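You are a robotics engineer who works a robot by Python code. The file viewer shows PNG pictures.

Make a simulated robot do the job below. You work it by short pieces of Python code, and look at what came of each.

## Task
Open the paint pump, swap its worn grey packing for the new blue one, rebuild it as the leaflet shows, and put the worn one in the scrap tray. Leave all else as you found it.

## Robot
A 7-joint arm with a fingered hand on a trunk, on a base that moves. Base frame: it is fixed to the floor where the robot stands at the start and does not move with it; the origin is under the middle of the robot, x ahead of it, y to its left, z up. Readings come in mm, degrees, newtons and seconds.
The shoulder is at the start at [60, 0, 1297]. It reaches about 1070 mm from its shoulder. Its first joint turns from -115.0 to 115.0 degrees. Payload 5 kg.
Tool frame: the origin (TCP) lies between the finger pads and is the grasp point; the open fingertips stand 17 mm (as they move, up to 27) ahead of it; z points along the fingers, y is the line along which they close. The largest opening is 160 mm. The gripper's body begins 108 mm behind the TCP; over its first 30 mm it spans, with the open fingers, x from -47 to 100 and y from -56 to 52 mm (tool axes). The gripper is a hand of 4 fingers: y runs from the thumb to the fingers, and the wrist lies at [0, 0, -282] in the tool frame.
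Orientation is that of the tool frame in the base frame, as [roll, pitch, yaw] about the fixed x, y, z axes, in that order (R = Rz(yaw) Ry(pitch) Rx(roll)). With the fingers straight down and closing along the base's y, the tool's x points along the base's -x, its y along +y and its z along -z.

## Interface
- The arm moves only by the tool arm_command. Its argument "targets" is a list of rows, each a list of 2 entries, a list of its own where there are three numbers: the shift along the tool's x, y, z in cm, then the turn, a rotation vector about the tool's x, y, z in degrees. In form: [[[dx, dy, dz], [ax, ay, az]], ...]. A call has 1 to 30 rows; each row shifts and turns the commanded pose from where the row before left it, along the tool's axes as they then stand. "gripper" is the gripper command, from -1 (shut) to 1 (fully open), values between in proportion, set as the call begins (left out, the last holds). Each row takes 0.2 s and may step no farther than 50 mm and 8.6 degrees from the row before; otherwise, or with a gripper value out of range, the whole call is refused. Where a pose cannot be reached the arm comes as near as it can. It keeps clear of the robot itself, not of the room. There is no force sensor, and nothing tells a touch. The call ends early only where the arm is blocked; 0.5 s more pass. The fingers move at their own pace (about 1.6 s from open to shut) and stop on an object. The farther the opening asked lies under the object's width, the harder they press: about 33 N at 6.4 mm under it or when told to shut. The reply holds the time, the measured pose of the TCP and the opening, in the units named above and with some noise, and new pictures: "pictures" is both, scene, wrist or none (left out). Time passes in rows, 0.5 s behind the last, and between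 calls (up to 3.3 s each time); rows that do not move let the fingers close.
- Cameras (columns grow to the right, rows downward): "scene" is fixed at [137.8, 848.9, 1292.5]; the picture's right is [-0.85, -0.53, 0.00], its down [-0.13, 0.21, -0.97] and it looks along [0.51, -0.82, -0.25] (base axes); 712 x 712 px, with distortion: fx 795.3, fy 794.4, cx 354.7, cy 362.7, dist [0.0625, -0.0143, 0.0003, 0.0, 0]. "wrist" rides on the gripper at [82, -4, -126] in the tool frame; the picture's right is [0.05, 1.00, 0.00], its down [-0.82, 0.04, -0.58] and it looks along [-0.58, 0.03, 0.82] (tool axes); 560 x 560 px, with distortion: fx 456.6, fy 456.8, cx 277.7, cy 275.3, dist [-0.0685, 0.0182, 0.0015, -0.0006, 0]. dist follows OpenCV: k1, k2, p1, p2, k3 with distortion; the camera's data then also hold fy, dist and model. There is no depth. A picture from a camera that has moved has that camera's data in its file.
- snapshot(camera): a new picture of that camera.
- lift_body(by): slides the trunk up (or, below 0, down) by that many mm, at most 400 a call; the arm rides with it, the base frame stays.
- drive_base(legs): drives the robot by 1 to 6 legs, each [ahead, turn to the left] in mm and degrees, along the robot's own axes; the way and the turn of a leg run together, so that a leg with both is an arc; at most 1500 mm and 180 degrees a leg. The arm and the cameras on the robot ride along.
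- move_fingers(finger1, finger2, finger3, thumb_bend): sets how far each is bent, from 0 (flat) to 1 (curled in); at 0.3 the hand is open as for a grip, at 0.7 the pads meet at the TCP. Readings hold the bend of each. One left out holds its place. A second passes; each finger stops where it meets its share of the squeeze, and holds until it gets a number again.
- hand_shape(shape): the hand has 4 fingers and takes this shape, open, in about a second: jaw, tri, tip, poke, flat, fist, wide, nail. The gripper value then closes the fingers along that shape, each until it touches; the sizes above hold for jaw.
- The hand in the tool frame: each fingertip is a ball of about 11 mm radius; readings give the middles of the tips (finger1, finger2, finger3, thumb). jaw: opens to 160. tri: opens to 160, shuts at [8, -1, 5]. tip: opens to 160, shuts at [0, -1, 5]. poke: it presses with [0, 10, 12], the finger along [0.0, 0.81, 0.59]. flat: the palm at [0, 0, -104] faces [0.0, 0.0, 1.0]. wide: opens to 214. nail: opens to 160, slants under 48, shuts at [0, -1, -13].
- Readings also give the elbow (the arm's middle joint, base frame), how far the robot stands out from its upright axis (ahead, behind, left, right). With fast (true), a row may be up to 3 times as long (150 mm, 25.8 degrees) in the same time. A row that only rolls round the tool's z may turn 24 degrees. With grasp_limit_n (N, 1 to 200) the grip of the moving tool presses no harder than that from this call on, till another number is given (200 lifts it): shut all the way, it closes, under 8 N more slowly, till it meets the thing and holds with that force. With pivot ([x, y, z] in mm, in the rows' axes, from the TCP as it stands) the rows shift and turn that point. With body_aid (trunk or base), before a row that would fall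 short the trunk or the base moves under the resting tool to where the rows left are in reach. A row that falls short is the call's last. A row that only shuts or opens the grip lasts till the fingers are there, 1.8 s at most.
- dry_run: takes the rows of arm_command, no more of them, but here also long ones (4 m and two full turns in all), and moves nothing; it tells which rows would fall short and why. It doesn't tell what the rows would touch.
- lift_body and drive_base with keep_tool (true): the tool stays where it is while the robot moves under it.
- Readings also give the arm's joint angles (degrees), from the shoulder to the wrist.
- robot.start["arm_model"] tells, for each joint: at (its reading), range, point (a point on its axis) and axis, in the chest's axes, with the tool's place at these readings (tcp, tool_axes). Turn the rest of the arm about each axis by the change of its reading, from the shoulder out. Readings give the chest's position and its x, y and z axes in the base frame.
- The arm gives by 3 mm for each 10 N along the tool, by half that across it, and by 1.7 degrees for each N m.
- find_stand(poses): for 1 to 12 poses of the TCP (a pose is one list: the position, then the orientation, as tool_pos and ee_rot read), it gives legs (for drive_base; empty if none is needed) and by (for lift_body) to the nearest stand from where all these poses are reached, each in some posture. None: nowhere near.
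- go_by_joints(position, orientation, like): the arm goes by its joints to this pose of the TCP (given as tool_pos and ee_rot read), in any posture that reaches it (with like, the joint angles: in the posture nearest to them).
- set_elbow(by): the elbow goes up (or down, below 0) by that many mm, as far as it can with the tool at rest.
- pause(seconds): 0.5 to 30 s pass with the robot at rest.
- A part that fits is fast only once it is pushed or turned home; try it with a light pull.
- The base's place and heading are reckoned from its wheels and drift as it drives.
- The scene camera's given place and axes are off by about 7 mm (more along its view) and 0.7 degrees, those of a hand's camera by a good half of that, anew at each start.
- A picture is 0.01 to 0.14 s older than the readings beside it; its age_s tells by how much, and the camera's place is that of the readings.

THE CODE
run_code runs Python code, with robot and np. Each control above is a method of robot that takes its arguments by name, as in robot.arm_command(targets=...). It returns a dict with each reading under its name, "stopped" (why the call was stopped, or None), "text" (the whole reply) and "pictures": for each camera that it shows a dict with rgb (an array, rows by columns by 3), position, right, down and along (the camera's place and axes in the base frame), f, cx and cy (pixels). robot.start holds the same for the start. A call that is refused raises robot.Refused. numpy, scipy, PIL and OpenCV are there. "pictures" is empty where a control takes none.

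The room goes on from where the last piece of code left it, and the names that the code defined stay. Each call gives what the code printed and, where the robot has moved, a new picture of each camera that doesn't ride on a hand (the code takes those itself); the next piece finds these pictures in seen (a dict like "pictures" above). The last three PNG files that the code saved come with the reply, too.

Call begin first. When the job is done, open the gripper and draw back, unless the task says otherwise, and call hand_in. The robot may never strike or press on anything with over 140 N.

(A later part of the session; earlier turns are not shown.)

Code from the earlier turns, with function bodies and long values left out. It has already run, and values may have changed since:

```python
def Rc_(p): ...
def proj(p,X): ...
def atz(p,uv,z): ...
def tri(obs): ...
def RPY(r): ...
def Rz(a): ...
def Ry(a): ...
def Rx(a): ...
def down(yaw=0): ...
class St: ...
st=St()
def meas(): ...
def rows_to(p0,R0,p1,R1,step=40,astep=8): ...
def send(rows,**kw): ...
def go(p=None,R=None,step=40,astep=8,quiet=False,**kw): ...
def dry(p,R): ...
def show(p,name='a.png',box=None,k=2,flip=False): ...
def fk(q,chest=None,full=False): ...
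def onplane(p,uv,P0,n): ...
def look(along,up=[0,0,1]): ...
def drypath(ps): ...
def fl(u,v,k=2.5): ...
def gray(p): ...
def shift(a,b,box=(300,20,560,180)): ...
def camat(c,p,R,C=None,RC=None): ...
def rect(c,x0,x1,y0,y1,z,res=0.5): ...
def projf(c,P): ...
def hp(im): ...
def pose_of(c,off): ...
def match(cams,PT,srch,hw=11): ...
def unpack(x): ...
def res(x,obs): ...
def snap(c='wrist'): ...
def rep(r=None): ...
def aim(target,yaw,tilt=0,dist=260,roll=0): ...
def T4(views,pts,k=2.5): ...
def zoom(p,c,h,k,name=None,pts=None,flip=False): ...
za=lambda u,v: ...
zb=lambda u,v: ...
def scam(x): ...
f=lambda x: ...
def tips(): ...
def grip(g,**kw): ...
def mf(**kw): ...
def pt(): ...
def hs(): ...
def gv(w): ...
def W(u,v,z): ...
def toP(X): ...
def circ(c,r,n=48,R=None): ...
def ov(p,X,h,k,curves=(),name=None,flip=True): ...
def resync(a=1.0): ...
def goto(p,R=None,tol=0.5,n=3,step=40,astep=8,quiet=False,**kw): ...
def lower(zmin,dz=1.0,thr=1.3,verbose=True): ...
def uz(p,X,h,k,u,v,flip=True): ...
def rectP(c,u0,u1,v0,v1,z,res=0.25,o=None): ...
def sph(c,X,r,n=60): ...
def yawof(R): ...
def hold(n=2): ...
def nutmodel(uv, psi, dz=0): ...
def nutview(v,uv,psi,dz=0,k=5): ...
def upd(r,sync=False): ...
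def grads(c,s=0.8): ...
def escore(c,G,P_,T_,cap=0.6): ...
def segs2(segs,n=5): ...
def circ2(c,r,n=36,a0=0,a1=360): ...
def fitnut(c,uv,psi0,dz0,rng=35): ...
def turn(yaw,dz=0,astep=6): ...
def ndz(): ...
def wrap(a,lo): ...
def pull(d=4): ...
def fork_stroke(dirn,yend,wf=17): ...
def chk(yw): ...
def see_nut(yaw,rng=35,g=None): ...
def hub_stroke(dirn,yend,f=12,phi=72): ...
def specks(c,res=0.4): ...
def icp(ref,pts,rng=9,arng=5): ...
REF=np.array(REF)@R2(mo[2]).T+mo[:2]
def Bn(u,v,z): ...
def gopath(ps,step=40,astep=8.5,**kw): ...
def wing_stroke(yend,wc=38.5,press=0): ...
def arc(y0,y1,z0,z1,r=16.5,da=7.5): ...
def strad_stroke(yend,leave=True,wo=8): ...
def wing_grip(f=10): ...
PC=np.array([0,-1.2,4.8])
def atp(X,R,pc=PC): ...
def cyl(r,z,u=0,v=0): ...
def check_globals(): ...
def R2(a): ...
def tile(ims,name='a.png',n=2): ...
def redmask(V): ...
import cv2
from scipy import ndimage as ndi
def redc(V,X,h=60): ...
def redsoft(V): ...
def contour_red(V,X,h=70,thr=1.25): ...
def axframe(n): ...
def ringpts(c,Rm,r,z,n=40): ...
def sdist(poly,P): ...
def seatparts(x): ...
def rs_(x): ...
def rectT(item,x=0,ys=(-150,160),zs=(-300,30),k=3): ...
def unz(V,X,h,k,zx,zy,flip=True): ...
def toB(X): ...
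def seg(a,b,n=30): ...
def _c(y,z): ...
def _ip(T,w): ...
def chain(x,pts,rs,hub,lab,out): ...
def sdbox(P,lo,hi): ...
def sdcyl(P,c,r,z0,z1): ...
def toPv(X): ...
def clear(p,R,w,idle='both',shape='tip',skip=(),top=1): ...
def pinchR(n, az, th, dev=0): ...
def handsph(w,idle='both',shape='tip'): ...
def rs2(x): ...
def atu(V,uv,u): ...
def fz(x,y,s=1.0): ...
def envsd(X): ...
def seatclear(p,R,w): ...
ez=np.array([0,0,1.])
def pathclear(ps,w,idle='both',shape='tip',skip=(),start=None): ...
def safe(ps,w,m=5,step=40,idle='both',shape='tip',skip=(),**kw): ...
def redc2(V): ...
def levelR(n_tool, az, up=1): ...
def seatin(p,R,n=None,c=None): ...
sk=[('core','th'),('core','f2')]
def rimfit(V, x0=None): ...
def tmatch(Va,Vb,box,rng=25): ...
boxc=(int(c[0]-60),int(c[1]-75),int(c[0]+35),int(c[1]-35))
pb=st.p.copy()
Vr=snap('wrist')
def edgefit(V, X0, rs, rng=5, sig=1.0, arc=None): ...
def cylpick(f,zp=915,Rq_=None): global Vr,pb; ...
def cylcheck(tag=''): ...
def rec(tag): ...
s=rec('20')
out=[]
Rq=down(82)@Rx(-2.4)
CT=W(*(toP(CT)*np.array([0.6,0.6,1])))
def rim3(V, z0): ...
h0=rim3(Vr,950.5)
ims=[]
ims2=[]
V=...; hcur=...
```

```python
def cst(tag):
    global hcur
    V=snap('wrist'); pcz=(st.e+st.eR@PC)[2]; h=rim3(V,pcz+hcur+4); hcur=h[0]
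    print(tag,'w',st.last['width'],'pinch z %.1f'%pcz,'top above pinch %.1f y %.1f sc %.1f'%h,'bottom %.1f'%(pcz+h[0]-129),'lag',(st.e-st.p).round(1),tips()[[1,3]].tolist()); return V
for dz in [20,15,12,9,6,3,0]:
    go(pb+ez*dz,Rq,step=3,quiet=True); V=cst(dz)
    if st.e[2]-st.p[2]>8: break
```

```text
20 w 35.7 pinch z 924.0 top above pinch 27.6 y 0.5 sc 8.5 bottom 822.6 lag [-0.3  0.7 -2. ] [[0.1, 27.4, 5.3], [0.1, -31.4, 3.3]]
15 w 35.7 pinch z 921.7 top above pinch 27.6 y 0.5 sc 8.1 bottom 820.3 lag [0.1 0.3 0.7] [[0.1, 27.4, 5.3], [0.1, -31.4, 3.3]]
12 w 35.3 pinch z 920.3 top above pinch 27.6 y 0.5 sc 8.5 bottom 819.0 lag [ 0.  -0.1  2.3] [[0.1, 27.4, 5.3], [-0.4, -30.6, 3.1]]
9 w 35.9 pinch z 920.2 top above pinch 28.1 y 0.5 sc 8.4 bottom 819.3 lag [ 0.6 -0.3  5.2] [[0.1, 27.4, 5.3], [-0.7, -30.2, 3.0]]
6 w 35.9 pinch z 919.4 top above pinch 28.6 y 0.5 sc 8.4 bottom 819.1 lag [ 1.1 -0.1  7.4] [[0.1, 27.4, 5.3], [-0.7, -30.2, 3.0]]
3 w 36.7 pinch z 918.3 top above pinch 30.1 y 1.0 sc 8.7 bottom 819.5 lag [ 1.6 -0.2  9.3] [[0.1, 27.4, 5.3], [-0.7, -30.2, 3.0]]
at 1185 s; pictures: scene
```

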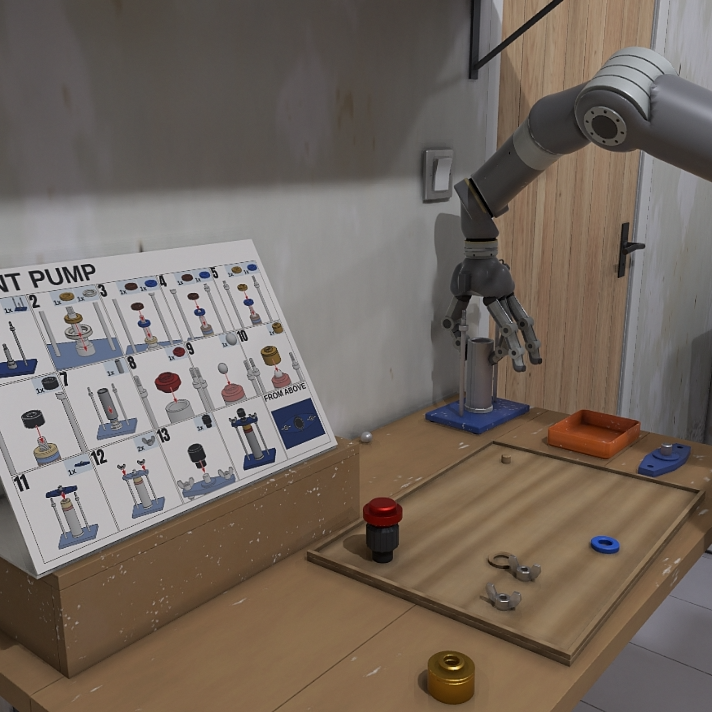

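```python
go(np.r_[st.p[:2],st.e[2]+1.5],Rq,step=3)
pcn=st.e+st.eR@PC; print(toP(pcn))
grip(gv(54)); hold(1)
out=[]
def feel(yaw,z,f=2):
    Rr=down(yaw)@Rx(-2.4)
    goto(atp(np.r_[pcn[:2],z],Rr),Rr,step=15,quiet=True,n=1)
    r=robot.arm_command(targets=[[[0,0,0],[0,0,0]]],gripper=-1,grasp_limit_n=f); upd(r); w0=r['width']
    hold(1); t=tips(); print(yaw,z,f,w0,st.last['width'],t[1,:2],t[3,:2])
    grip(gv(54))
for yaw in (82,87,92,97,77,72,67): feel(yaw,921)
feel(82,940); feel(82,908)
```

```text
t 1185.6 est [ 683.91 -478.67  924.09] err [ 0.13  1.26 -0.58] [-0.22 -0.04  0.45] w 36.2 q [-12.8, 60.0, -45.8, 72.4, 19.3, 78.8, 123.1] elbz 1349.7 
[  0.1    0.49 919.24]
82 921 2 43.8 43.8 [-1.  31.4] [  0.1 -35.3]
87 921 2 41.7 41.6 [-0.5 31.1] [  0.1 -35.5]
92 921 2 43.4 43.7 [-0.1 30.6] [ -0.2 -35.7]
97 921 2 45.1 45.1 [-0.2 32.9] [  0.1 -35.6]
77 921 2 44.4 44.1 [ 0.  31.5] [ -0.3 -35.9]
72 921 2 45.0 45.0 [-0.1 31.7] [ -0.1 -35.5]
67 921 2 45.8 45.3 [-0.3 32. ] [  0.  -36.2]
82 940 2 44.6 43.7 [-0.7 31.6] [ -0.1 -34.6]
82 908 2 42.5 43.0 [-0.1 31.2] [ -0.1 -34.6]
at 1225 s; pictures: scene
```

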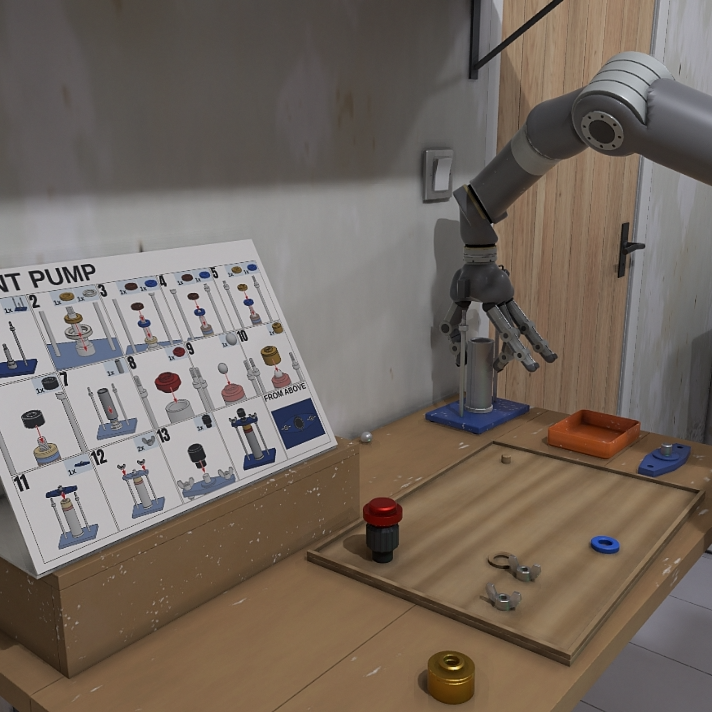

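```python
Rq=down(86.5)@Rx(-2.4)
X=np.r_[pcn[:2],906]
goto(atp(X,Rq),Rq,step=8,tol=0.4)
grip(-1,grasp_limit_n=15); hold(3); pb=st.p.copy(); hcur=42
cst('pinch'); hold(6); cst('wait')
for dz in (3,6,9): go(pb+ez*dz,Rq,step=1.5,quiet=True); cst(dz)
p9=st.p.copy()
for k in range(3):
    gopath([(p9+ez*8,Rq),(p9,Rq),(p9+ez*8,Rq),(p9,Rq)],step=8); cst('shake')
robot.pause(seconds=4); hold(1); V=cst('wait')
```

```text
goto [ 683.91 -478.76  910.85] e [ 0.13 -0.09  0.25] rot [-0.33  0.01  0.05] q [-12.3, 60.6, -44.4, 72.6, 19.4, 76.8, 120.1] w 53.2
pinch w 40.7 pinch z 906.1 top above pinch 43.5 y 1.0 sc 7.8 bottom 820.6 lag [0.4 0.1 0.1] [[-0.7, 30.3, 6.0], [-0.1, -34.0, 4.4]]
wait w 40.7 pinch z 906.1 top above pinch 43.5 y 1.0 sc 8.1 bottom 820.6 lag [0.4 0.2 0.1] [[-0.7, 30.3, 6.0], [-0.1, -34.0, 4.4]]
3 w 40.7 pinch z 908.4 top above pinch 43.0 y 1.0 sc 8.0 bottom 822.4 lag [ 0.4 -0.4 -0.6] [[-0.7, 30.3, 6.0], [-0.1, -34.0, 4.4]]
6 w 38.9 pinch z 910.8 top above pinch 42.0 y 0.0 sc 8.3 bottom 823.8 lag [-0.4  0.8 -1.2] [[-0.8, 28.5, 6.0], [0.4, -32.7, 3.9]]
9 w 38.9 pinch z 914.4 top above pinch 42.0 y 0.0 sc 8.0 bottom 827.4 lag [-0.4  0.3 -0.6] [[-0.8, 28.5, 6.0], [0.4, -32.7, 3.9]]
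shake w 38.9 pinch z 914.1 top above pinch 43.0 y 0.0 sc 8.0 bottom 828.1 lag [ 0.2  0.8 -0.9] [[-0.8, 28.5, 6.0], [0.4, -32.7, 3.9]]
shake w 36.8 pinch z 916.6 top above pinch 40.5 y 0.5 sc 8.6 bottom 828.1 lag [ 0.2 -0.6  1.6] [[-0.4, 27.0, 5.9], [-0.1, -30.5, 4.0]]
shake w 34.4 pinch z 916.3 top above pinch 32.0 y 1.0 sc 7.9 bottom 819.3 lag [0.3 0.2 1.3] [[-0.4, 27.0, 5.9], [0.6, -29.9, 4.3]]
wait w 34.4 pinch z 917.0 top above pinch 32.5 y 1.0 sc 7.9 bottom 820.5 lag [0.6 0.2 2. ] [[-0.4, 27.0, 5.9], [0.6, -29.9, 4.3]]
at 1241 s; pictures: scene
```

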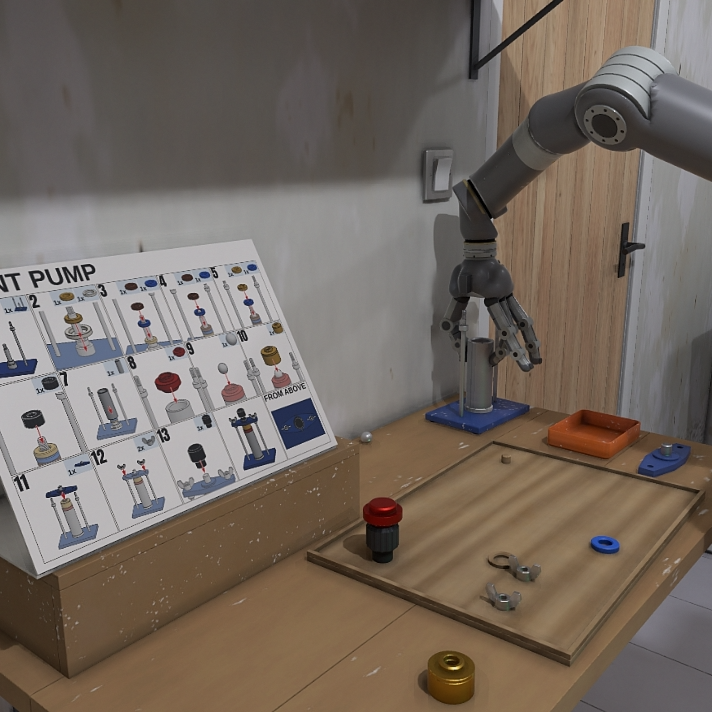

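```python
PCN=np.array([0,-0.8,-13.2])
def cst(tag):
    global hcur
    V=snap('wrist'); pcz=(st.e+st.eR@PC)[2]; h=rim3(V,pcz+hcur+4); hcur=h[0]
    print(tag,'w',st.last['width'],'pz %.1f'%pcz,'top-above %.1f y %.1f sc %.1f'%h,'bottom %.1f'%(pcz+h[0]-129),'lag',(st.e-st.p).round(1),tips()[[1,3]].tolist()); return V
def shaketest(n=4):
    global pb
    pb=st.p.copy(); cst('pinch')
    for dz in (4,9): go(pb+ez*dz,Rq,step=1.5,quiet=True); cst(dz)
    p9=st.p.copy()
    for k in range(n):
        gopath([(p9+ez*8,Rq),(p9,Rq),(p9+ez*8,Rq),(p9,Rq)],step=8); cst('shake')
    robot.pause(seconds=3); hold(1); return cst('wait')
grip(gv(60)); hold(1)
go(st.p+ez*50,Rq,step=15,quiet=True)
r=robot.hand_shape(shape='nail'); upd(r); grip(gv(58)); hold(1); print(st.last['width'],tips().tolist())
X=np.r_[pcn[:2],906]
print(clear(atp(X,Rq),Rq,58,shape='nail',skip=sk,top=3))
goto(atp(X+ez*20,Rq),Rq,step=15,quiet=True); goto(atp(X,Rq),Rq,step=8,tol=0.4)
grip(-1,grasp_limit_n=20); hold(3); hcur=42
V=shaketest()
tile([zoom(V,(290,270),240,2,flip=True),ov(snap('scene'),W(0,0,900),80,6,[],flip=False)],'a.png',2)
```

```text
57.7 [[30.2, 121.1, -11.5], [0.6, 38.6, -4.6], [-30.1, 123.8, -14.8], [-0.3, -42.1, -5.9]]
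[(10.9, 'rodL', 'box'), (13.8, 'wall', 'th_hub'), (15.2, 'rodR', 'body')]
goto [ 683.91 -478.76  910.85] e [ 0.23 -0.21 -0.34] rot [-0.39  0.03  0.06] q [-12.3, 60.7, -44.4, 72.5, 19.4, 76.8, 120.2] w 57.7
pinch w 36.0 pz 907.7 top-above 42.0 y -0.5 sc 9.7 bottom 820.7 lag [ 0.3 -0.   1.7] [[-0.6, 28.3, -13.0], [0.2, -32.2, -13.9]]
4 w 35.5 pz 908.8 top-above 41.5 y -0.5 sc 9.7 bottom 821.3 lag [ 0.7 -0.6 -1.2] [[-0.6, 28.3, -13.0], [0.2, -32.2, -13.9]]
9 w 34.6 pz 915.3 top-above 34.0 y -0.5 sc 9.7 bottom 820.3 lag [0.2 0.2 0.3] [[0.1, 27.2, -11.5], [-0.7, -33.0, -14.2]]
shake w 34.0 pz 919.1 top-above 29.5 y 0.0 sc 9.4 bottom 819.6 lag [0.8 0.3 4.1] [[0.1, 27.2, -11.5], [0.5, -32.1, -13.8]]
shake w 33.9 pz 919.6 top-above 29.0 y 0.0 sc 9.6 bottom 819.6 lag [ 0.7 -0.7  4.5] [[0.1, 27.2, -11.5], [0.3, -32.1, -12.6]]
shake w 33.2 pz 919.9 top-above 29.0 y 0.0 sc 9.3 bottom 819.9 lag [ 1.6 -0.4  4.9] [[0.1, 27.2, -11.5], [0.3, -32.1, -12.6]]
shake w 33.5 pz 918.2 top-above 29.5 y 0.0 sc 8.9 bottom 818.7 lag [0.4 0.2 3.2] [[0.1, 27.2, -11.5], [0.3, -32.1, -12.6]]
wait w 33.5 pz 918.1 top-above 30.0 y -0.5 sc 9.1 bottom 819.1 lag [-0.2 -0.3  3.1] [[0.1, 27.2, -11.5], [0.3, -32.1, -12.6]]
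at 1266 s; pictures: scene, a.png
```

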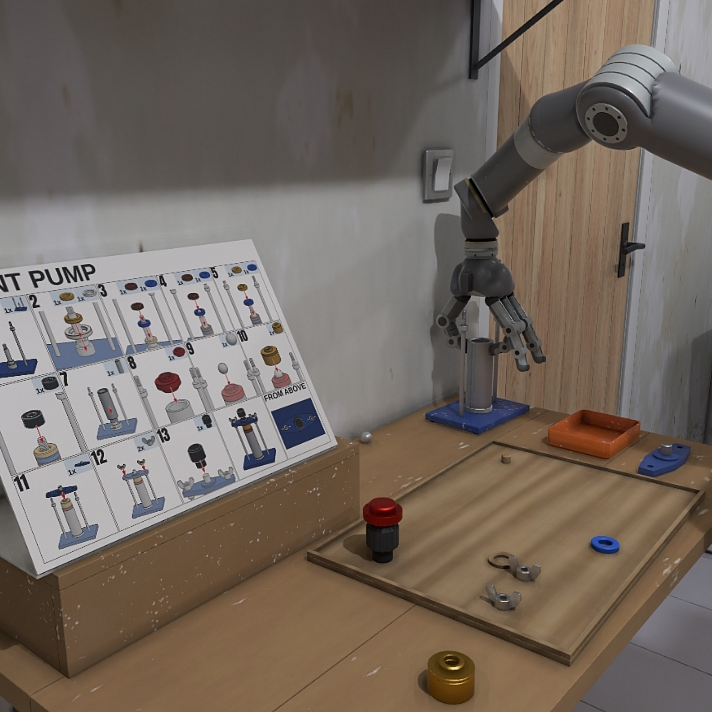

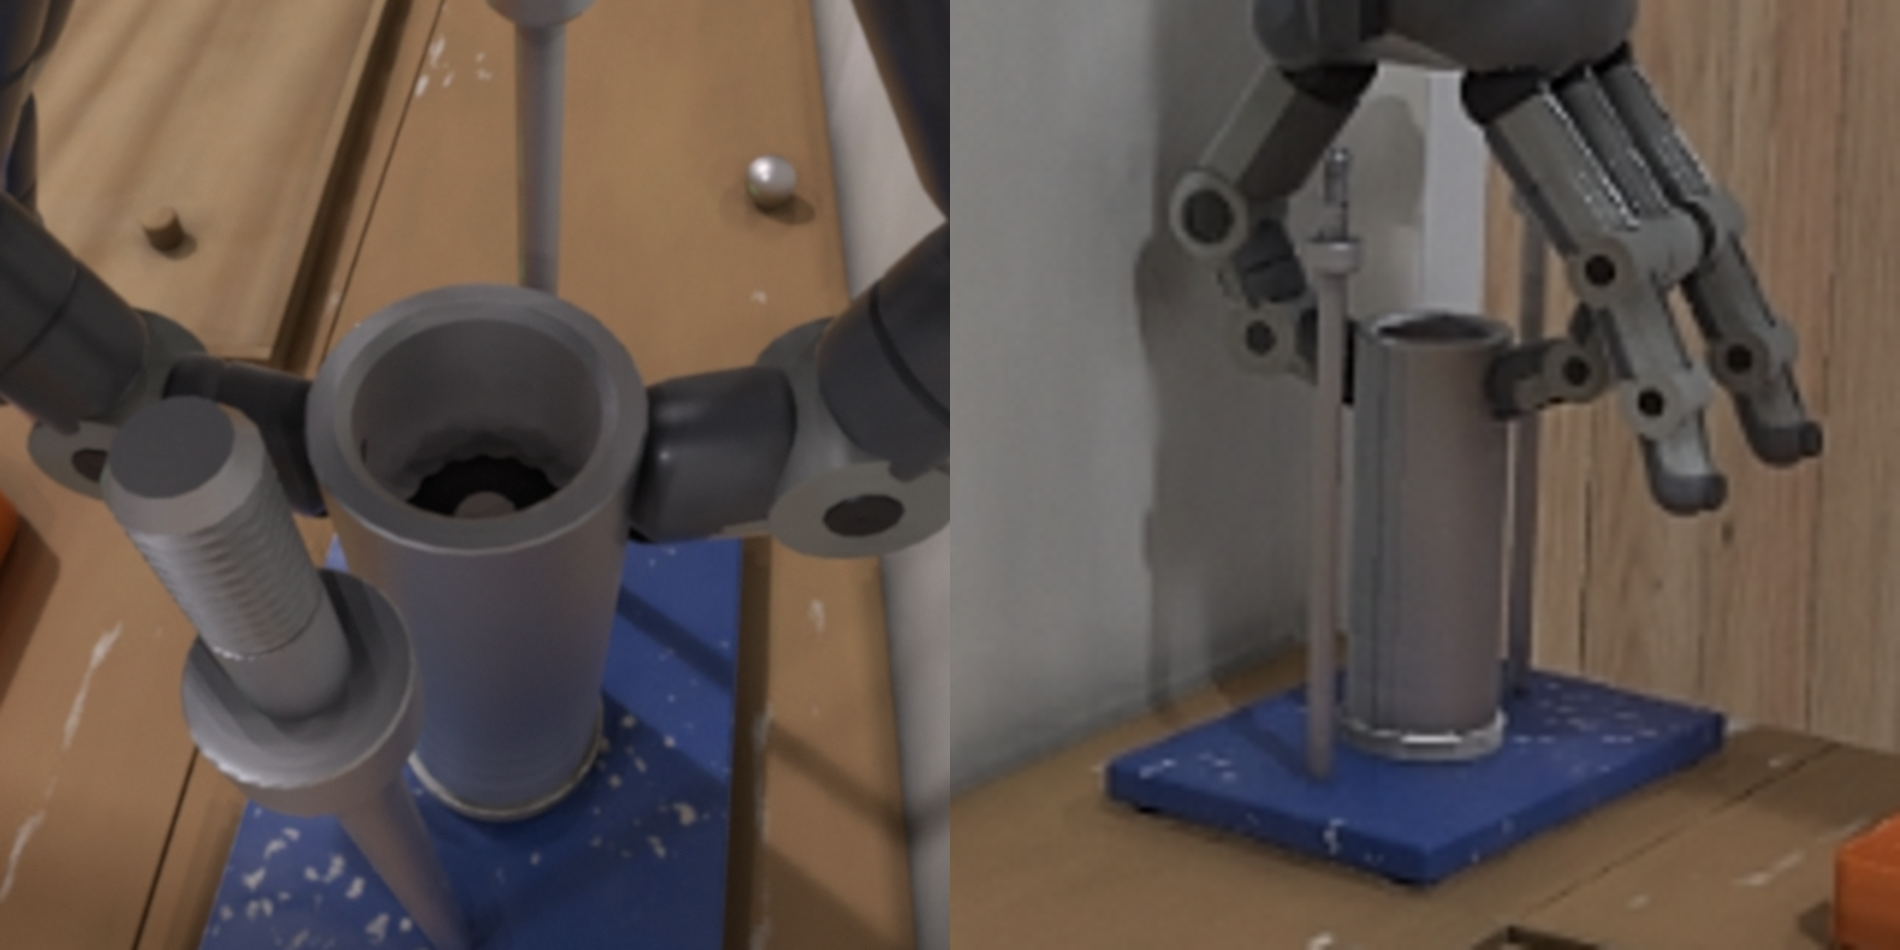

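```python
go(np.r_[st.p[:2],st.e[2]+0.5],Rq,step=3,quiet=True)
grip(gv(60)); hold(1)
go(st.p+ez*45,Rq,step=15,quiet=True)
r=robot.hand_shape(shape='tip'); upd(r); grip(gv(56),grasp_limit_n=200); hold(1)
goto(atp(W(0,0,975),Rq),Rq,step=15,quiet=True)
V=snap('wrist'); CT,sc_=edgefit(V,W(0,0,950),[(24,-0.5),(17.7,-1)]); print(toP(CT),'icp',icp(REF,specks(V),6,4))
X=np.r_[W(*(toP(CT)*np.array([0.5,0.5,1])))[:2],906]
goto(atp(X+ez*20,Rq),Rq,step=15,quiet=True); goto(atp(X,Rq),Rq,step=8,tol=0.4)
grip(gv(46)); print(st.last['width'])
grip(gv(37.5)); hold(2); hcur=42
V=shaketest()
```

```text
[ -0.16  -0.75 950.  ] icp (array([-0.78,  0.18,  0.08]), 14)
goto [ 683.57 -479.58  910.85] e [0.79 0.39 0.17] rot [-0.12 -0.07  0.09] q [-12.1, 60.6, -44.2, 72.5, 19.5, 76.8, 120.0] w 55.8
43.7
pinch w 41.5 pz 905.7 top-above 43.5 y 1.0 sc 8.6 bottom 820.2 lag [ 0.3 -0.  -0.3] [[-0.9, 30.0, 6.7], [0.3, -32.8, 4.2]]
4 w 37.1 pz 908.8 top-above 40.0 y 1.0 sc 8.4 bottom 819.8 lag [-0.4  0.9 -1.2] [[0.4, 27.6, 6.2], [0.3, -31.6, 3.9]]
9 w 36.5 pz 914.6 top-above 34.5 y 1.0 sc 7.8 bottom 820.1 lag [-0.2  1.  -0.4] [[0.4, 27.6, 6.2], [0.3, -31.6, 3.9]]
shake w 37.2 pz 915.2 top-above 33.5 y 0.5 sc 7.9 bottom 819.7 lag [-0.1  1.   0.2] [[0.4, 27.6, 6.2], [0.3, -31.6, 3.9]]
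shake w 38.1 pz 914.3 top-above 34.0 y 1.0 sc 8.0 bottom 819.3 lag [ 0.1  1.1 -0.7] [[0.5, 29.7, 5.2], [-0.7, -32.1, 4.4]]
shake w 37.0 pz 916.8 top-above 32.5 y 1.0 sc 7.8 bottom 820.3 lag [0.5 1.4 1.8] [[0.2, 28.0, 6.9], [-0.7, -32.1, 4.4]]
shake w 38.6 pz 915.3 top-above 33.5 y 0.5 sc 7.8 bottom 819.8 lag [-0.8  0.7  0.3] [[0.2, 28.0, 6.9], [0.3, -33.2, 3.5]]
wait w 36.5 pz 915.3 top-above 34.0 y 0.5 sc 8.0 bottom 820.3 lag [-0.6  0.2  0.3] [[0.2, 28.0, 6.9], [0.4, -31.9, 4.2]]
at 1294 s; pictures: scene
```

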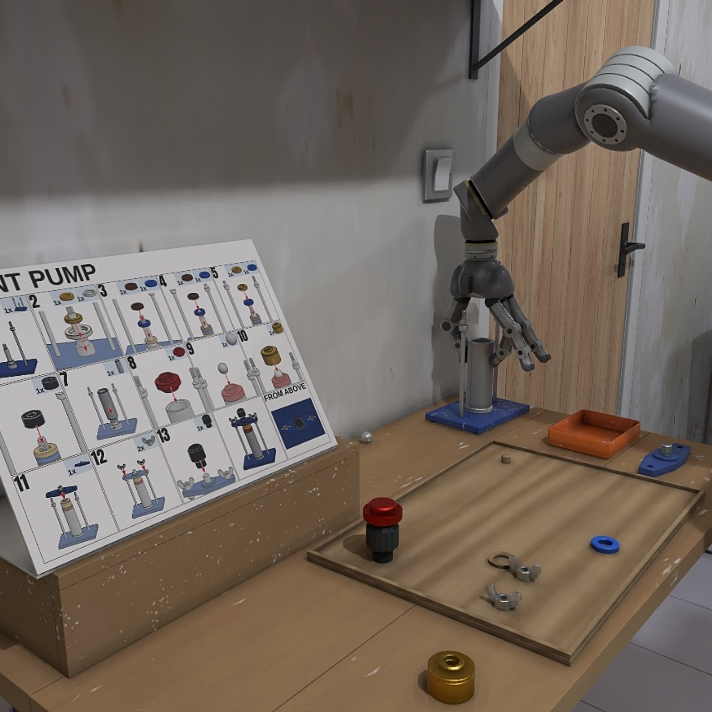

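```python
grip(gv(56)); hold(1)
goto(atp(W(0,0,975),Rq),Rq,step=15,quiet=True)
V=snap('wrist'); CT,sc_=edgefit(V,W(0,0,950),[(24,-0.5),(17.7,-1)]); print(toP(CT))
pcn=CT.copy(); SCAN=[]
def feel(yaw,z,f=2,wo=52):
    Rr=down(yaw)@Rx(-2.4); p_=atp(np.r_[pcn[:2],z],Rr)
    c=clear(p_,Rr,wo,skip=sk); assert c[0]>4,c
    goto(p_,Rr,step=15,quiet=True,n=1)
    r=robot.arm_command(targets=[[[0,0,0],[0,0,0]]],gripper=-1,grasp_limit_n=f); upd(r); w0=r['width']
    t=tips(); SCAN.append((yaw,z,f,w0,t[1,1],t[3,1])); print(yaw,z,f,w0,t[1,:2],t[3,:2])
    grip(gv(wo))
grip(gv(52))
for yaw in range(86,129,6): feel(yaw,938)
for yaw in range(80,29,-6): feel(yaw,938)
```

```text
[ -0.02  -2.45 950.  ]
86 938 2 44.5 [-0.4 31.8] [  0.6 -34.6]
92 938 2 44.2 [ 0.4 31.8] [ -0.1 -35.6]
98 938 2 44.0 [ 0.4 32.3] [  0.3 -34.5]
104 938 2 45.9 [ 0.1 31.8] [ -0.4 -35.9]
110 938 2 44.4 [-0.9 31.8] [ -0.1 -34.7]
116 938 2 44.1 [ 0.1 32.4] [  0.1 -34.7]
122 938 2 43.6 [ 0.7 31.5] [  0.1 -35.6]
Traceback (most recent call last):
  File "code136", line 13, in <module>
    for yaw in range(86,129,6): feel(yaw,938)
                                ~~~~^^^^^^^^^
  File "code136", line 7, in feel
    c=clear(p_,Rr,wo,skip=sk); assert c[0]>4,c
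                                      ^^^^^^
AssertionError: (4.0, 'rodR', 'idle+30')
at 1323 s; pictures: scene
```

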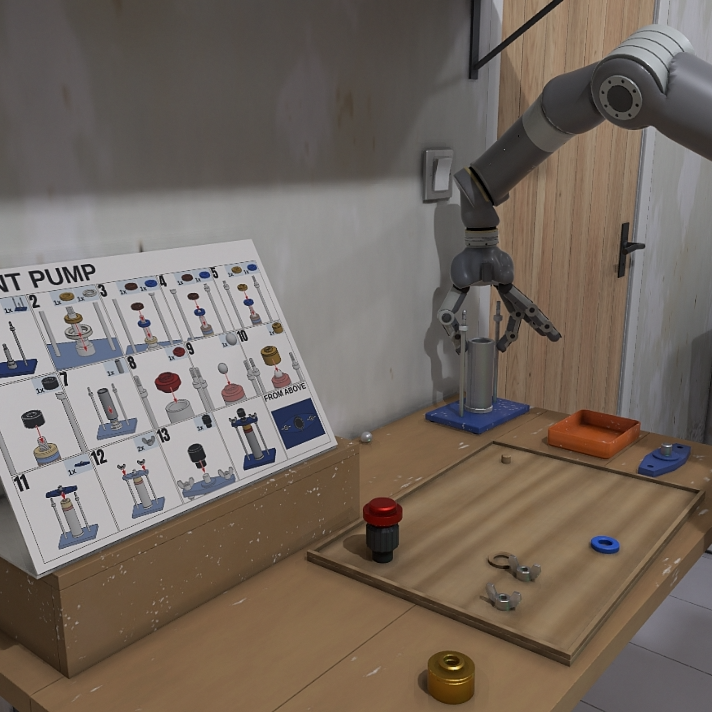

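```python
Rq=down(82)@Rx(-2.4)
goto(atp(np.r_[pcn[:2],945],Rq),Rq,step=15,quiet=True,n=1)
def regrip(f,zp=906,wo=52):
    global CT,hcur
    grip(gv(wo+4)); hold(1)
    goto(atp(W(0,0,975),Rq),Rq,step=15,quiet=True)
    V=snap('wrist'); CT,sc_=edgefit(V,W(0,0,950),[(24,-0.5),(17.7,-1)]); print('top',toP(CT),'icp',icp(REF,specks(V),6,4))
    X=np.r_[W(*(toP(CT)*np.array([0.7,0.7,1])))[:2],zp]
    goto(atp(X+ez*20,Rq),Rq,step=15,quiet=True,n=1); grip(gv(wo)); goto(atp(X,Rq),Rq,step=8,tol=0.4,quiet=True)
    grip(-1,grasp_limit_n=f); hold(2); hcur=950-zp-2
regrip(3.5)
V=shaketest(3)
```

```text
top [ -0.59  -1.65 950.  ] icp (array([-1.12, -0.1 ,  0.04]), 17)
pinch w 43.1 pz 906.3 top-above 44.0 y 1.0 sc 8.5 bottom 821.3 lag [ 1.  -0.1  0.3] [[-0.4, 32.2, 6.2], [0.2, -35.0, 4.6]]
4 w 39.0 pz 909.3 top-above 40.0 y 0.0 sc 8.6 bottom 820.3 lag [-0.3  1.3 -0.7] [[0.0, 27.9, 5.9], [0.6, -31.3, 3.5]]
9 w 38.7 pz 914.0 top-above 36.0 y 0.5 sc 8.5 bottom 821.0 lag [-0.4  0.2 -1. ] [[0.0, 27.9, 5.9], [0.6, -31.3, 3.5]]
shake w 38.8 pz 916.4 top-above 33.5 y 1.0 sc 9.4 bottom 820.9 lag [0.6 0.6 1.4] [[0.1, 29.5, 5.9], [0.6, -31.3, 3.5]]
shake w 39.3 pz 916.4 top-above 34.0 y 1.0 sc 9.3 bottom 821.4 lag [ 1.3 -0.1  1.4] [[0.1, 29.5, 5.9], [0.6, -31.3, 3.5]]
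shake w 39.1 pz 916.2 top-above 33.5 y 1.0 sc 9.1 bottom 820.7 lag [ 1.  -0.2  1.2] [[0.1, 29.5, 5.9], [0.6, -31.3, 3.5]]
wait w 39.1 pz 916.3 top-above 33.5 y 1.0 sc 8.8 bottom 820.8 lag [1.3 0.6 1.3] [[0.1, 29.5, 5.9], [0.6, -31.3, 3.5]]
at 1342 s; pictures: scene
```

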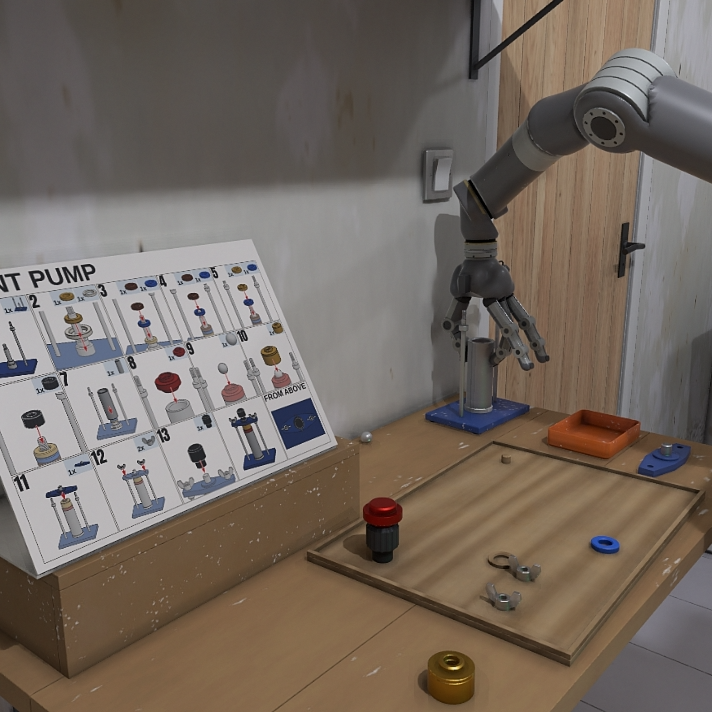

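```python
grip(gv(56)); hold(1)
goto(atp(W(0,0,985),Rq),Rq,step=15,quiet=True)
import time
def search(zp,wo,wc,ths,lift=(0,50,104),azs=range(0,360,5),skp=sk,top=12,dev=(0,)):
    o=[]
    for az in azs:
        for th in ths:
          for dv in dev:
            Rl=pinchR(ez,az,th,dv); pl=atp(W(0,0,zp),Rl)
            if toB(pl-282*Rl[:,2])[0]>50: continue
            c=clear(pl,Rl,wo,skip=skp)
            if c[0]<0: continue
            for l in lift: c=min(c,clear(pl+ez*l,Rl,wc,skip=skp))
            o.append((c,az,th,dv,toB(pl-282*Rl[:,2]).round().tolist()))
    o.sort(reverse=True); return o
t0=time.time()
sk2=[('core','tip'),('core','nail'),('core','th'),('core','f2')]
o=search(875,56,38,range(-100,101,10),skp=sk2)
for x in o[:40]: print(x)
print(time.time()-t0)
```

```text
((27.4, 'rodR', 'box'), 75, -70, 0, [-24.0, -271.0, 973.0])
((25.7, 'bench', 'box'), 85, 80, 0, [-10.0, 281.0, 925.0])
((24.0, 'wall', 'th_hub'), 80, -70, 0, [-0.0, -271.0, 973.0])
((23.4, 'rodR', 'th_hub'), 70, -70, 0, [-47.0, -268.0, 973.0])
((22.0, 'rodL', 'th_hub'), 90, 80, 0, [-34.0, 279.0, 925.0])
((20.9, 'wall', 'th_hub'), 80, 80, 0, [15.0, 280.0, 925.0])
((19.4, 'rodR', 'th_hub'), 65, -70, 0, [-70.0, -263.0, 973.0])
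((18.1, 'rodL', 'th_hub'), 95, 80, 0, [-59.0, 275.0, 925.0])
((17.4, 'rodL', 'th_hub'), 95, 70, 0, [-56.0, 263.0, 973.0])
((17.2, 'rodL', 'cam'), 90, 70, 0, [-32.0, 266.0, 973.0])
((16.7, 'rodL', 'cam'), 80, 70, 0, [15.0, 267.0, 973.0])
((16.5, 'rodL', 'cam'), 85, 70, 0, [-9.0, 268.0, 973.0])
((15.5, 'rodR', 'th_hub'), 60, -70, 0, [-93.0, -256.0, 973.0])
((14.2, 'rodL', 'th_hub'), 100, 80, 0, [-83.0, 269.0, 925.0])
((13.5, 'rodL', 'th_hub'), 100, 70, 0, [-78.0, 257.0, 973.0])
((12.0, 'rodR', 'th_hub'), 55, -60, 0, [-105.0, -229.0, 1018.0])
((11.5, 'rodR', 'th_hub'), 55, -70, 0, [-115.0, -247.0, 973.0])
((11.2, 'rodR', 'box'), 60, -60, 0, [-85.0, -237.0, 1018.0])
((10.1, 'rodR', 'box'), 65, -60, 0, [-64.0, -243.0, 1018.0])
((9.8, 'rodR', 'box'), 70, -60, 0, [-43.0, -247.0, 1018.0])
((9.6, 'rodL', 'th_hub'), 105, 70, 0, [-101.0, 250.0, 973.0])
((9.6, 'rodL', 'th'), 105, 80, 0, [-106.0, 262.0, 925.0])
((9.4, 'rodR', 'box'), 80, -60, 0, [0.0, -250.0, 1018.0])
((9.3, 'bench', 'cam'), 80, -80, 0, [-1.0, -284.0, 925.0])
((9.2, 'bench', 'cam'), 75, -80, 0, [-25.0, -283.0, 925.0])
((9.0, 'wall', 'wrist'), 75, 70, 0, [38.0, 265.0, 973.0])
((9.0, 'rodR', 'box'), 75, -60, 0, [-22.0, -250.0, 1018.0])
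((8.3, 'bench', 'cam'), 70, -80, 0, [-50.0, -280.0, 925.0])
((8.2, 'rodR', 'th_hub'), 50, -60, 0, [-125.0, -219.0, 1018.0])
((7.7, 'rodR', 'th_hub'), 50, -70, 0, [-136.0, -237.0, 973.0])
((7.5, 'wall', 'wrist'), 75, 80, 0, [39.0, 277.0, 925.0])
((7.5, 'rodL', 'cam'), 105, 60, 0, [-92.0, 230.0, 1018.0])
((7.2, 'frame', 'wrist'), 85, -60, 0, [22.0, -249.0, 1018.0])
((6.8, 'bench', 'cam'), 65, -80, 0, [-74.0, -275.0, 925.0])
((6.3, 'rodL', 'th_hub'), 110, 60, 0, [-112.0, 222.0, 1018.0])
((6.0, 'frame', 'wrist'), 85, -70, 0, [23.0, -270.0, 973.0])
((5.9, 'wall', 'idle_nail'), 220, 60, 0, [-177.0, -180.0, 1018.0])
((5.8, 'rodL', 'th_hub'), 110, 70, 0, [-122.0, 240.0, 973.0])
((5.5, 'rodR', 'f2'), 225, 80, 0, [-181.0, -222.0, 925.0])
((5.2, 'frame', 'wrist'), 85, -80, 0, [24.0, -283.0, 925.0])
3.9277968406677246
at 1345 s; pictures: scene
```

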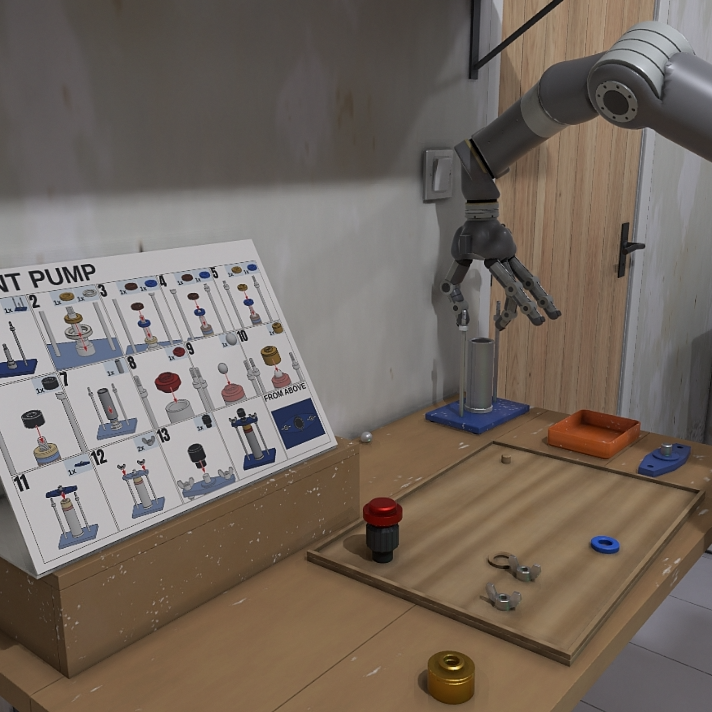

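```python
Rs=pinchR(ez,90,78); ps_=atp(W(0,0,880),Rs); zs=Rs[:,2]*np.array([1,1,0]); zs/=np.linalg.norm(zs)
grip(gv(64))
pre=ps_-zs*100
safe([(atp(W(0,0,1050),Rq),Rq),(W(-60,150,1060),down(90)@Ry(25)),(pre+ez*90,Rs),(pre,Rs)],64,m=10,step=30)
resync(1.0); goto(pre,Rs)
V=snap('wrist')
cv_=[cyl(24,950),cyl(24,880),cyl(26,822),seg(W(0,55,816),W(0,55,1013)),seg(W(0,-55,816),W(0,-55,1013))]
ov(V,W(0,30,860),270,2,cv_,'a.png',flip=False)
print(pathclear([(ps_,Rs)],64,skip=sk2))
```

```text
[(20.7, 'wall', 'th_hub'), (20.7, 'wall', 'th_hub'), (39.1, 'rodL', 'th_tip'), (35.6, 'bench', 'box')]
every row is in reach

trunk z 1177.6 -> 1175.2
t 1350.3 est [ 685.69 -375.13  878.85] err [-2.3  -0.49 -2.16] [-0.49 -0.05 -0.09] w 63.5 q [-54.0, 104.5, -75.5, 64.2, -10.9, 83.1, 172.0] elbz 1066.8 
goto [ 687.99 -374.64  881.01] e [-0.2  -0.7   0.59] rot [-0.28 -0.03  0.05] q [-53.9, 104.2, -75.6, 64.2, -10.8, 82.8, 171.8] w 63.5
[(19.2, 'rodL', 'th_tip')]
at 1352 s; pictures: scene, a.png
```

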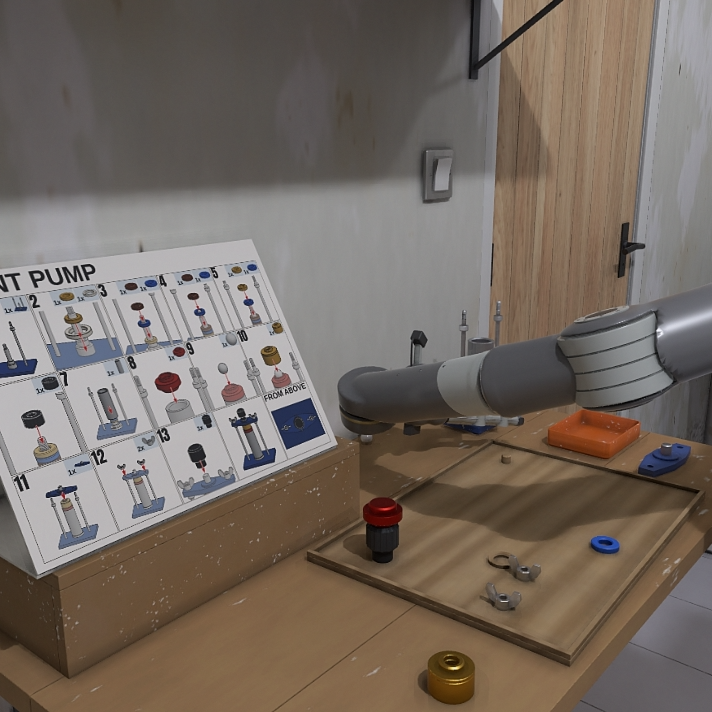

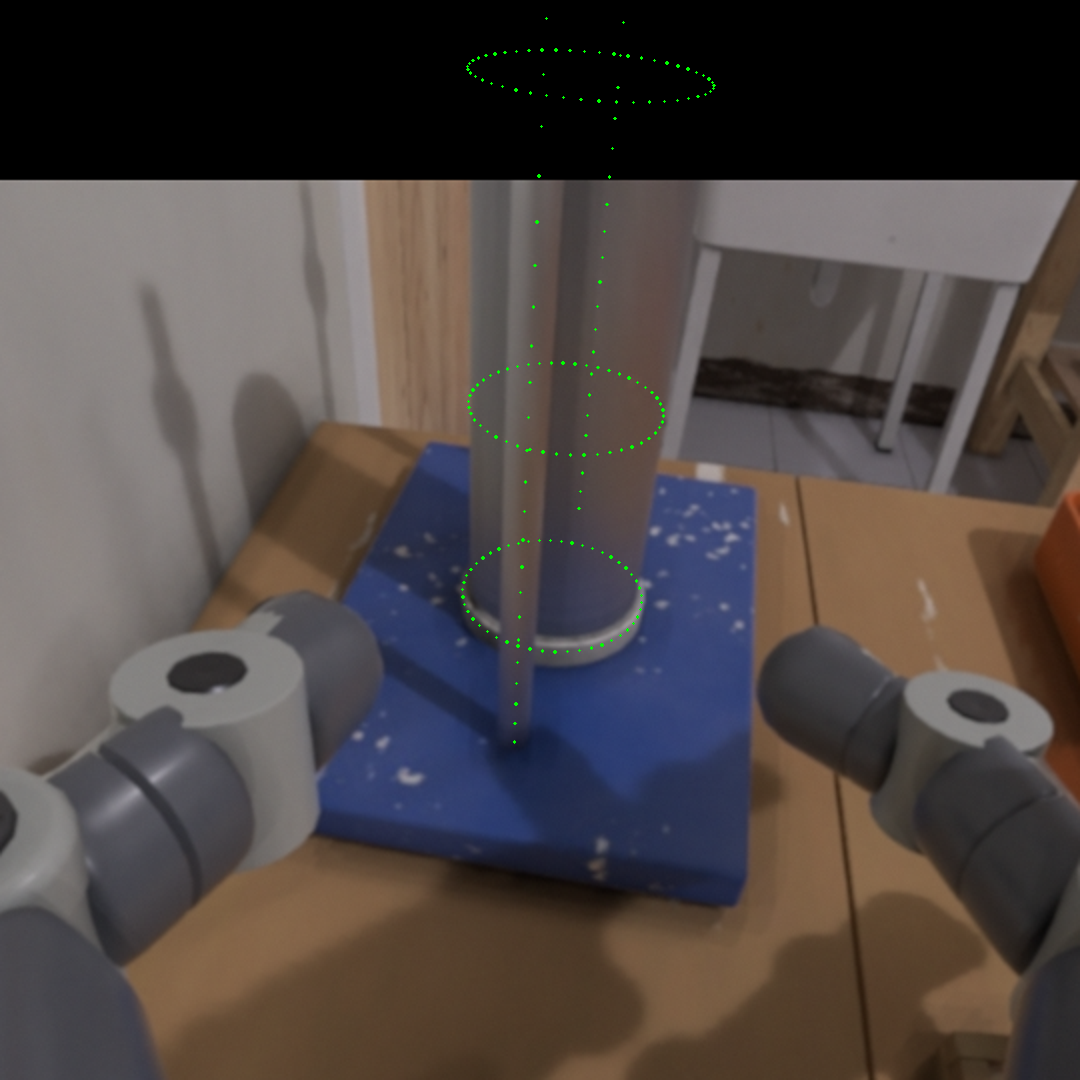

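```python
ps_=atp(W(-0.4,-1.0,880),Rs)
print(drypath([(ps_,Rs),(ps_+ez*150,Rs)]))
goto(ps_-zs*35,Rs,step=15); goto(ps_,Rs,step=8,tol=0.4)
V0=snap('wrist')
grip(gv(53)); grip(-1,grasp_limit_n=15); hold(3); rep(); print(tips()[[1,3]].tolist())
V1=snap('wrist'); pb=st.p.copy()
ims=[ov(V0,W(0,0,860),150,2,cv_,flip=False),ov(V1,W(0,0,860),150,2,cv_,flip=False)]
for dz in (4,9):
    go(pb+ez*dz,Rs,step=1.5); print(tips()[[1,3]].tolist()); V=snap('wrist'); ims.append(ov(V,W(0,0,860),150,2,[cyl(24,821+dz)],flip=False))
p9=st.p.copy()
for k in range(4):
    gopath([(p9+ez*8,Rs),(p9,Rs),(p9+ez*8,Rs),(p9,Rs)],step=8); rep()
    if k in (1,3): V=snap('wrist'); ims.append(ov(V,W(0,0,860),150,2,[cyl(24,830)],flip=False))
tile(ims,'a.png',3)
```

```text
would fall short: row 1 (row 1: the arm would meet the robot's body; short by 32.0 mm and 0.0 degrees; another posture of the arm reaches the last pose; with body_aid the robot looks for a place from which the rows are in reach)

False
goto [ 684.62 -440.49  881.01] e [-0.59  0.17  1.13] rot [-0.29  0.01  0.03] q [-51.2, 105.3, -76.6, 69.0, -6.2, 73.7, 172.9] w 63.5
LARGE ERR [ 1.88 18.2   0.91]
goto [ 683.13 -475.45  881.01] e [ 1.88 18.2   0.91] rot [-0.29 -0.04 -0.01] q [-50.1, 106.1, -77.7, 69.4, -4.3, 72.0, 172.5] w 63.5
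t 1359.9 est [ 685.24 -456.57  881.7 ] err [ 2.11 18.89  0.69] [-0.26 -0.06 -0.04] w 32.7 q [-50.1, 106.1, -77.7, 69.3, -4.3, 72.1, 172.5] elbz 1062.1 
[[0.4, 26.0, 5.7], [0.0, -28.6, 4.1]]
t 1361.0 est [ 684.89 -452.76  885.65] err [ 1.76 22.7   0.65] [-0.18 -0.13  0.1 ] w 28.0 q [-50.6, 105.7, -77.7, 69.8, -4.3, 72.1, 172.2] elbz 1063.0 
[[0.0, 21.3, 5.3], [-0.8, -22.0, 1.4]]
t 1362.3 est [ 685.7  -451.16  891.3 ] err [ 2.58 24.29  1.3 ] [-0.15 -0.27  0.02] w 27.0 q [-50.8, 105.2, -77.9, 70.1, -4.4, 72.2, 171.9] elbz 1064.9 
[[0.0, 21.3, 5.3], [-0.8, -22.0, 1.4]]
t 1363.6 est [ 684.87 -452.1   892.59] err [ 1.74 23.35  2.59] [-0.32 -0.17  0.21] w 26.5 q [-51.0, 105.3, -78.0, 70.5, -4.3, 71.9, 171.8] elbz 1065.8 
trunk z 1175.5 -> 1178.0
t 1364.9 est [ 685.3  -451.55  893.3 ] err [ 2.18 23.9   3.29] [-0.4  -0.16  0.19] w 25.0 q [-51.0, 105.5, -78.0, 70.3, -4.3, 72.0, 171.9] elbz 1065.8 
trunk z 1178.0 -> 1175.1
t 1366.2 est [ 685.11 -452.36  892.75] err [ 1.99 23.09  2.74] [-0.4 -0.1  0.1] w 24.6 q [-50.9, 105.1, -77.8, 70.5, -4.7, 71.9, 171.9] elbz 1065.2 
t 1367.5 est [ 685.62 -451.9   893.43] err [ 2.49 23.55  3.42] [-0.36 -0.18  0.13] w 24.6 q [-50.9, 105.1, -77.9, 70.4, -4.6, 71.9, 171.9] elbz 1066.6
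at 1367 s; pictures: scene, a.png
```

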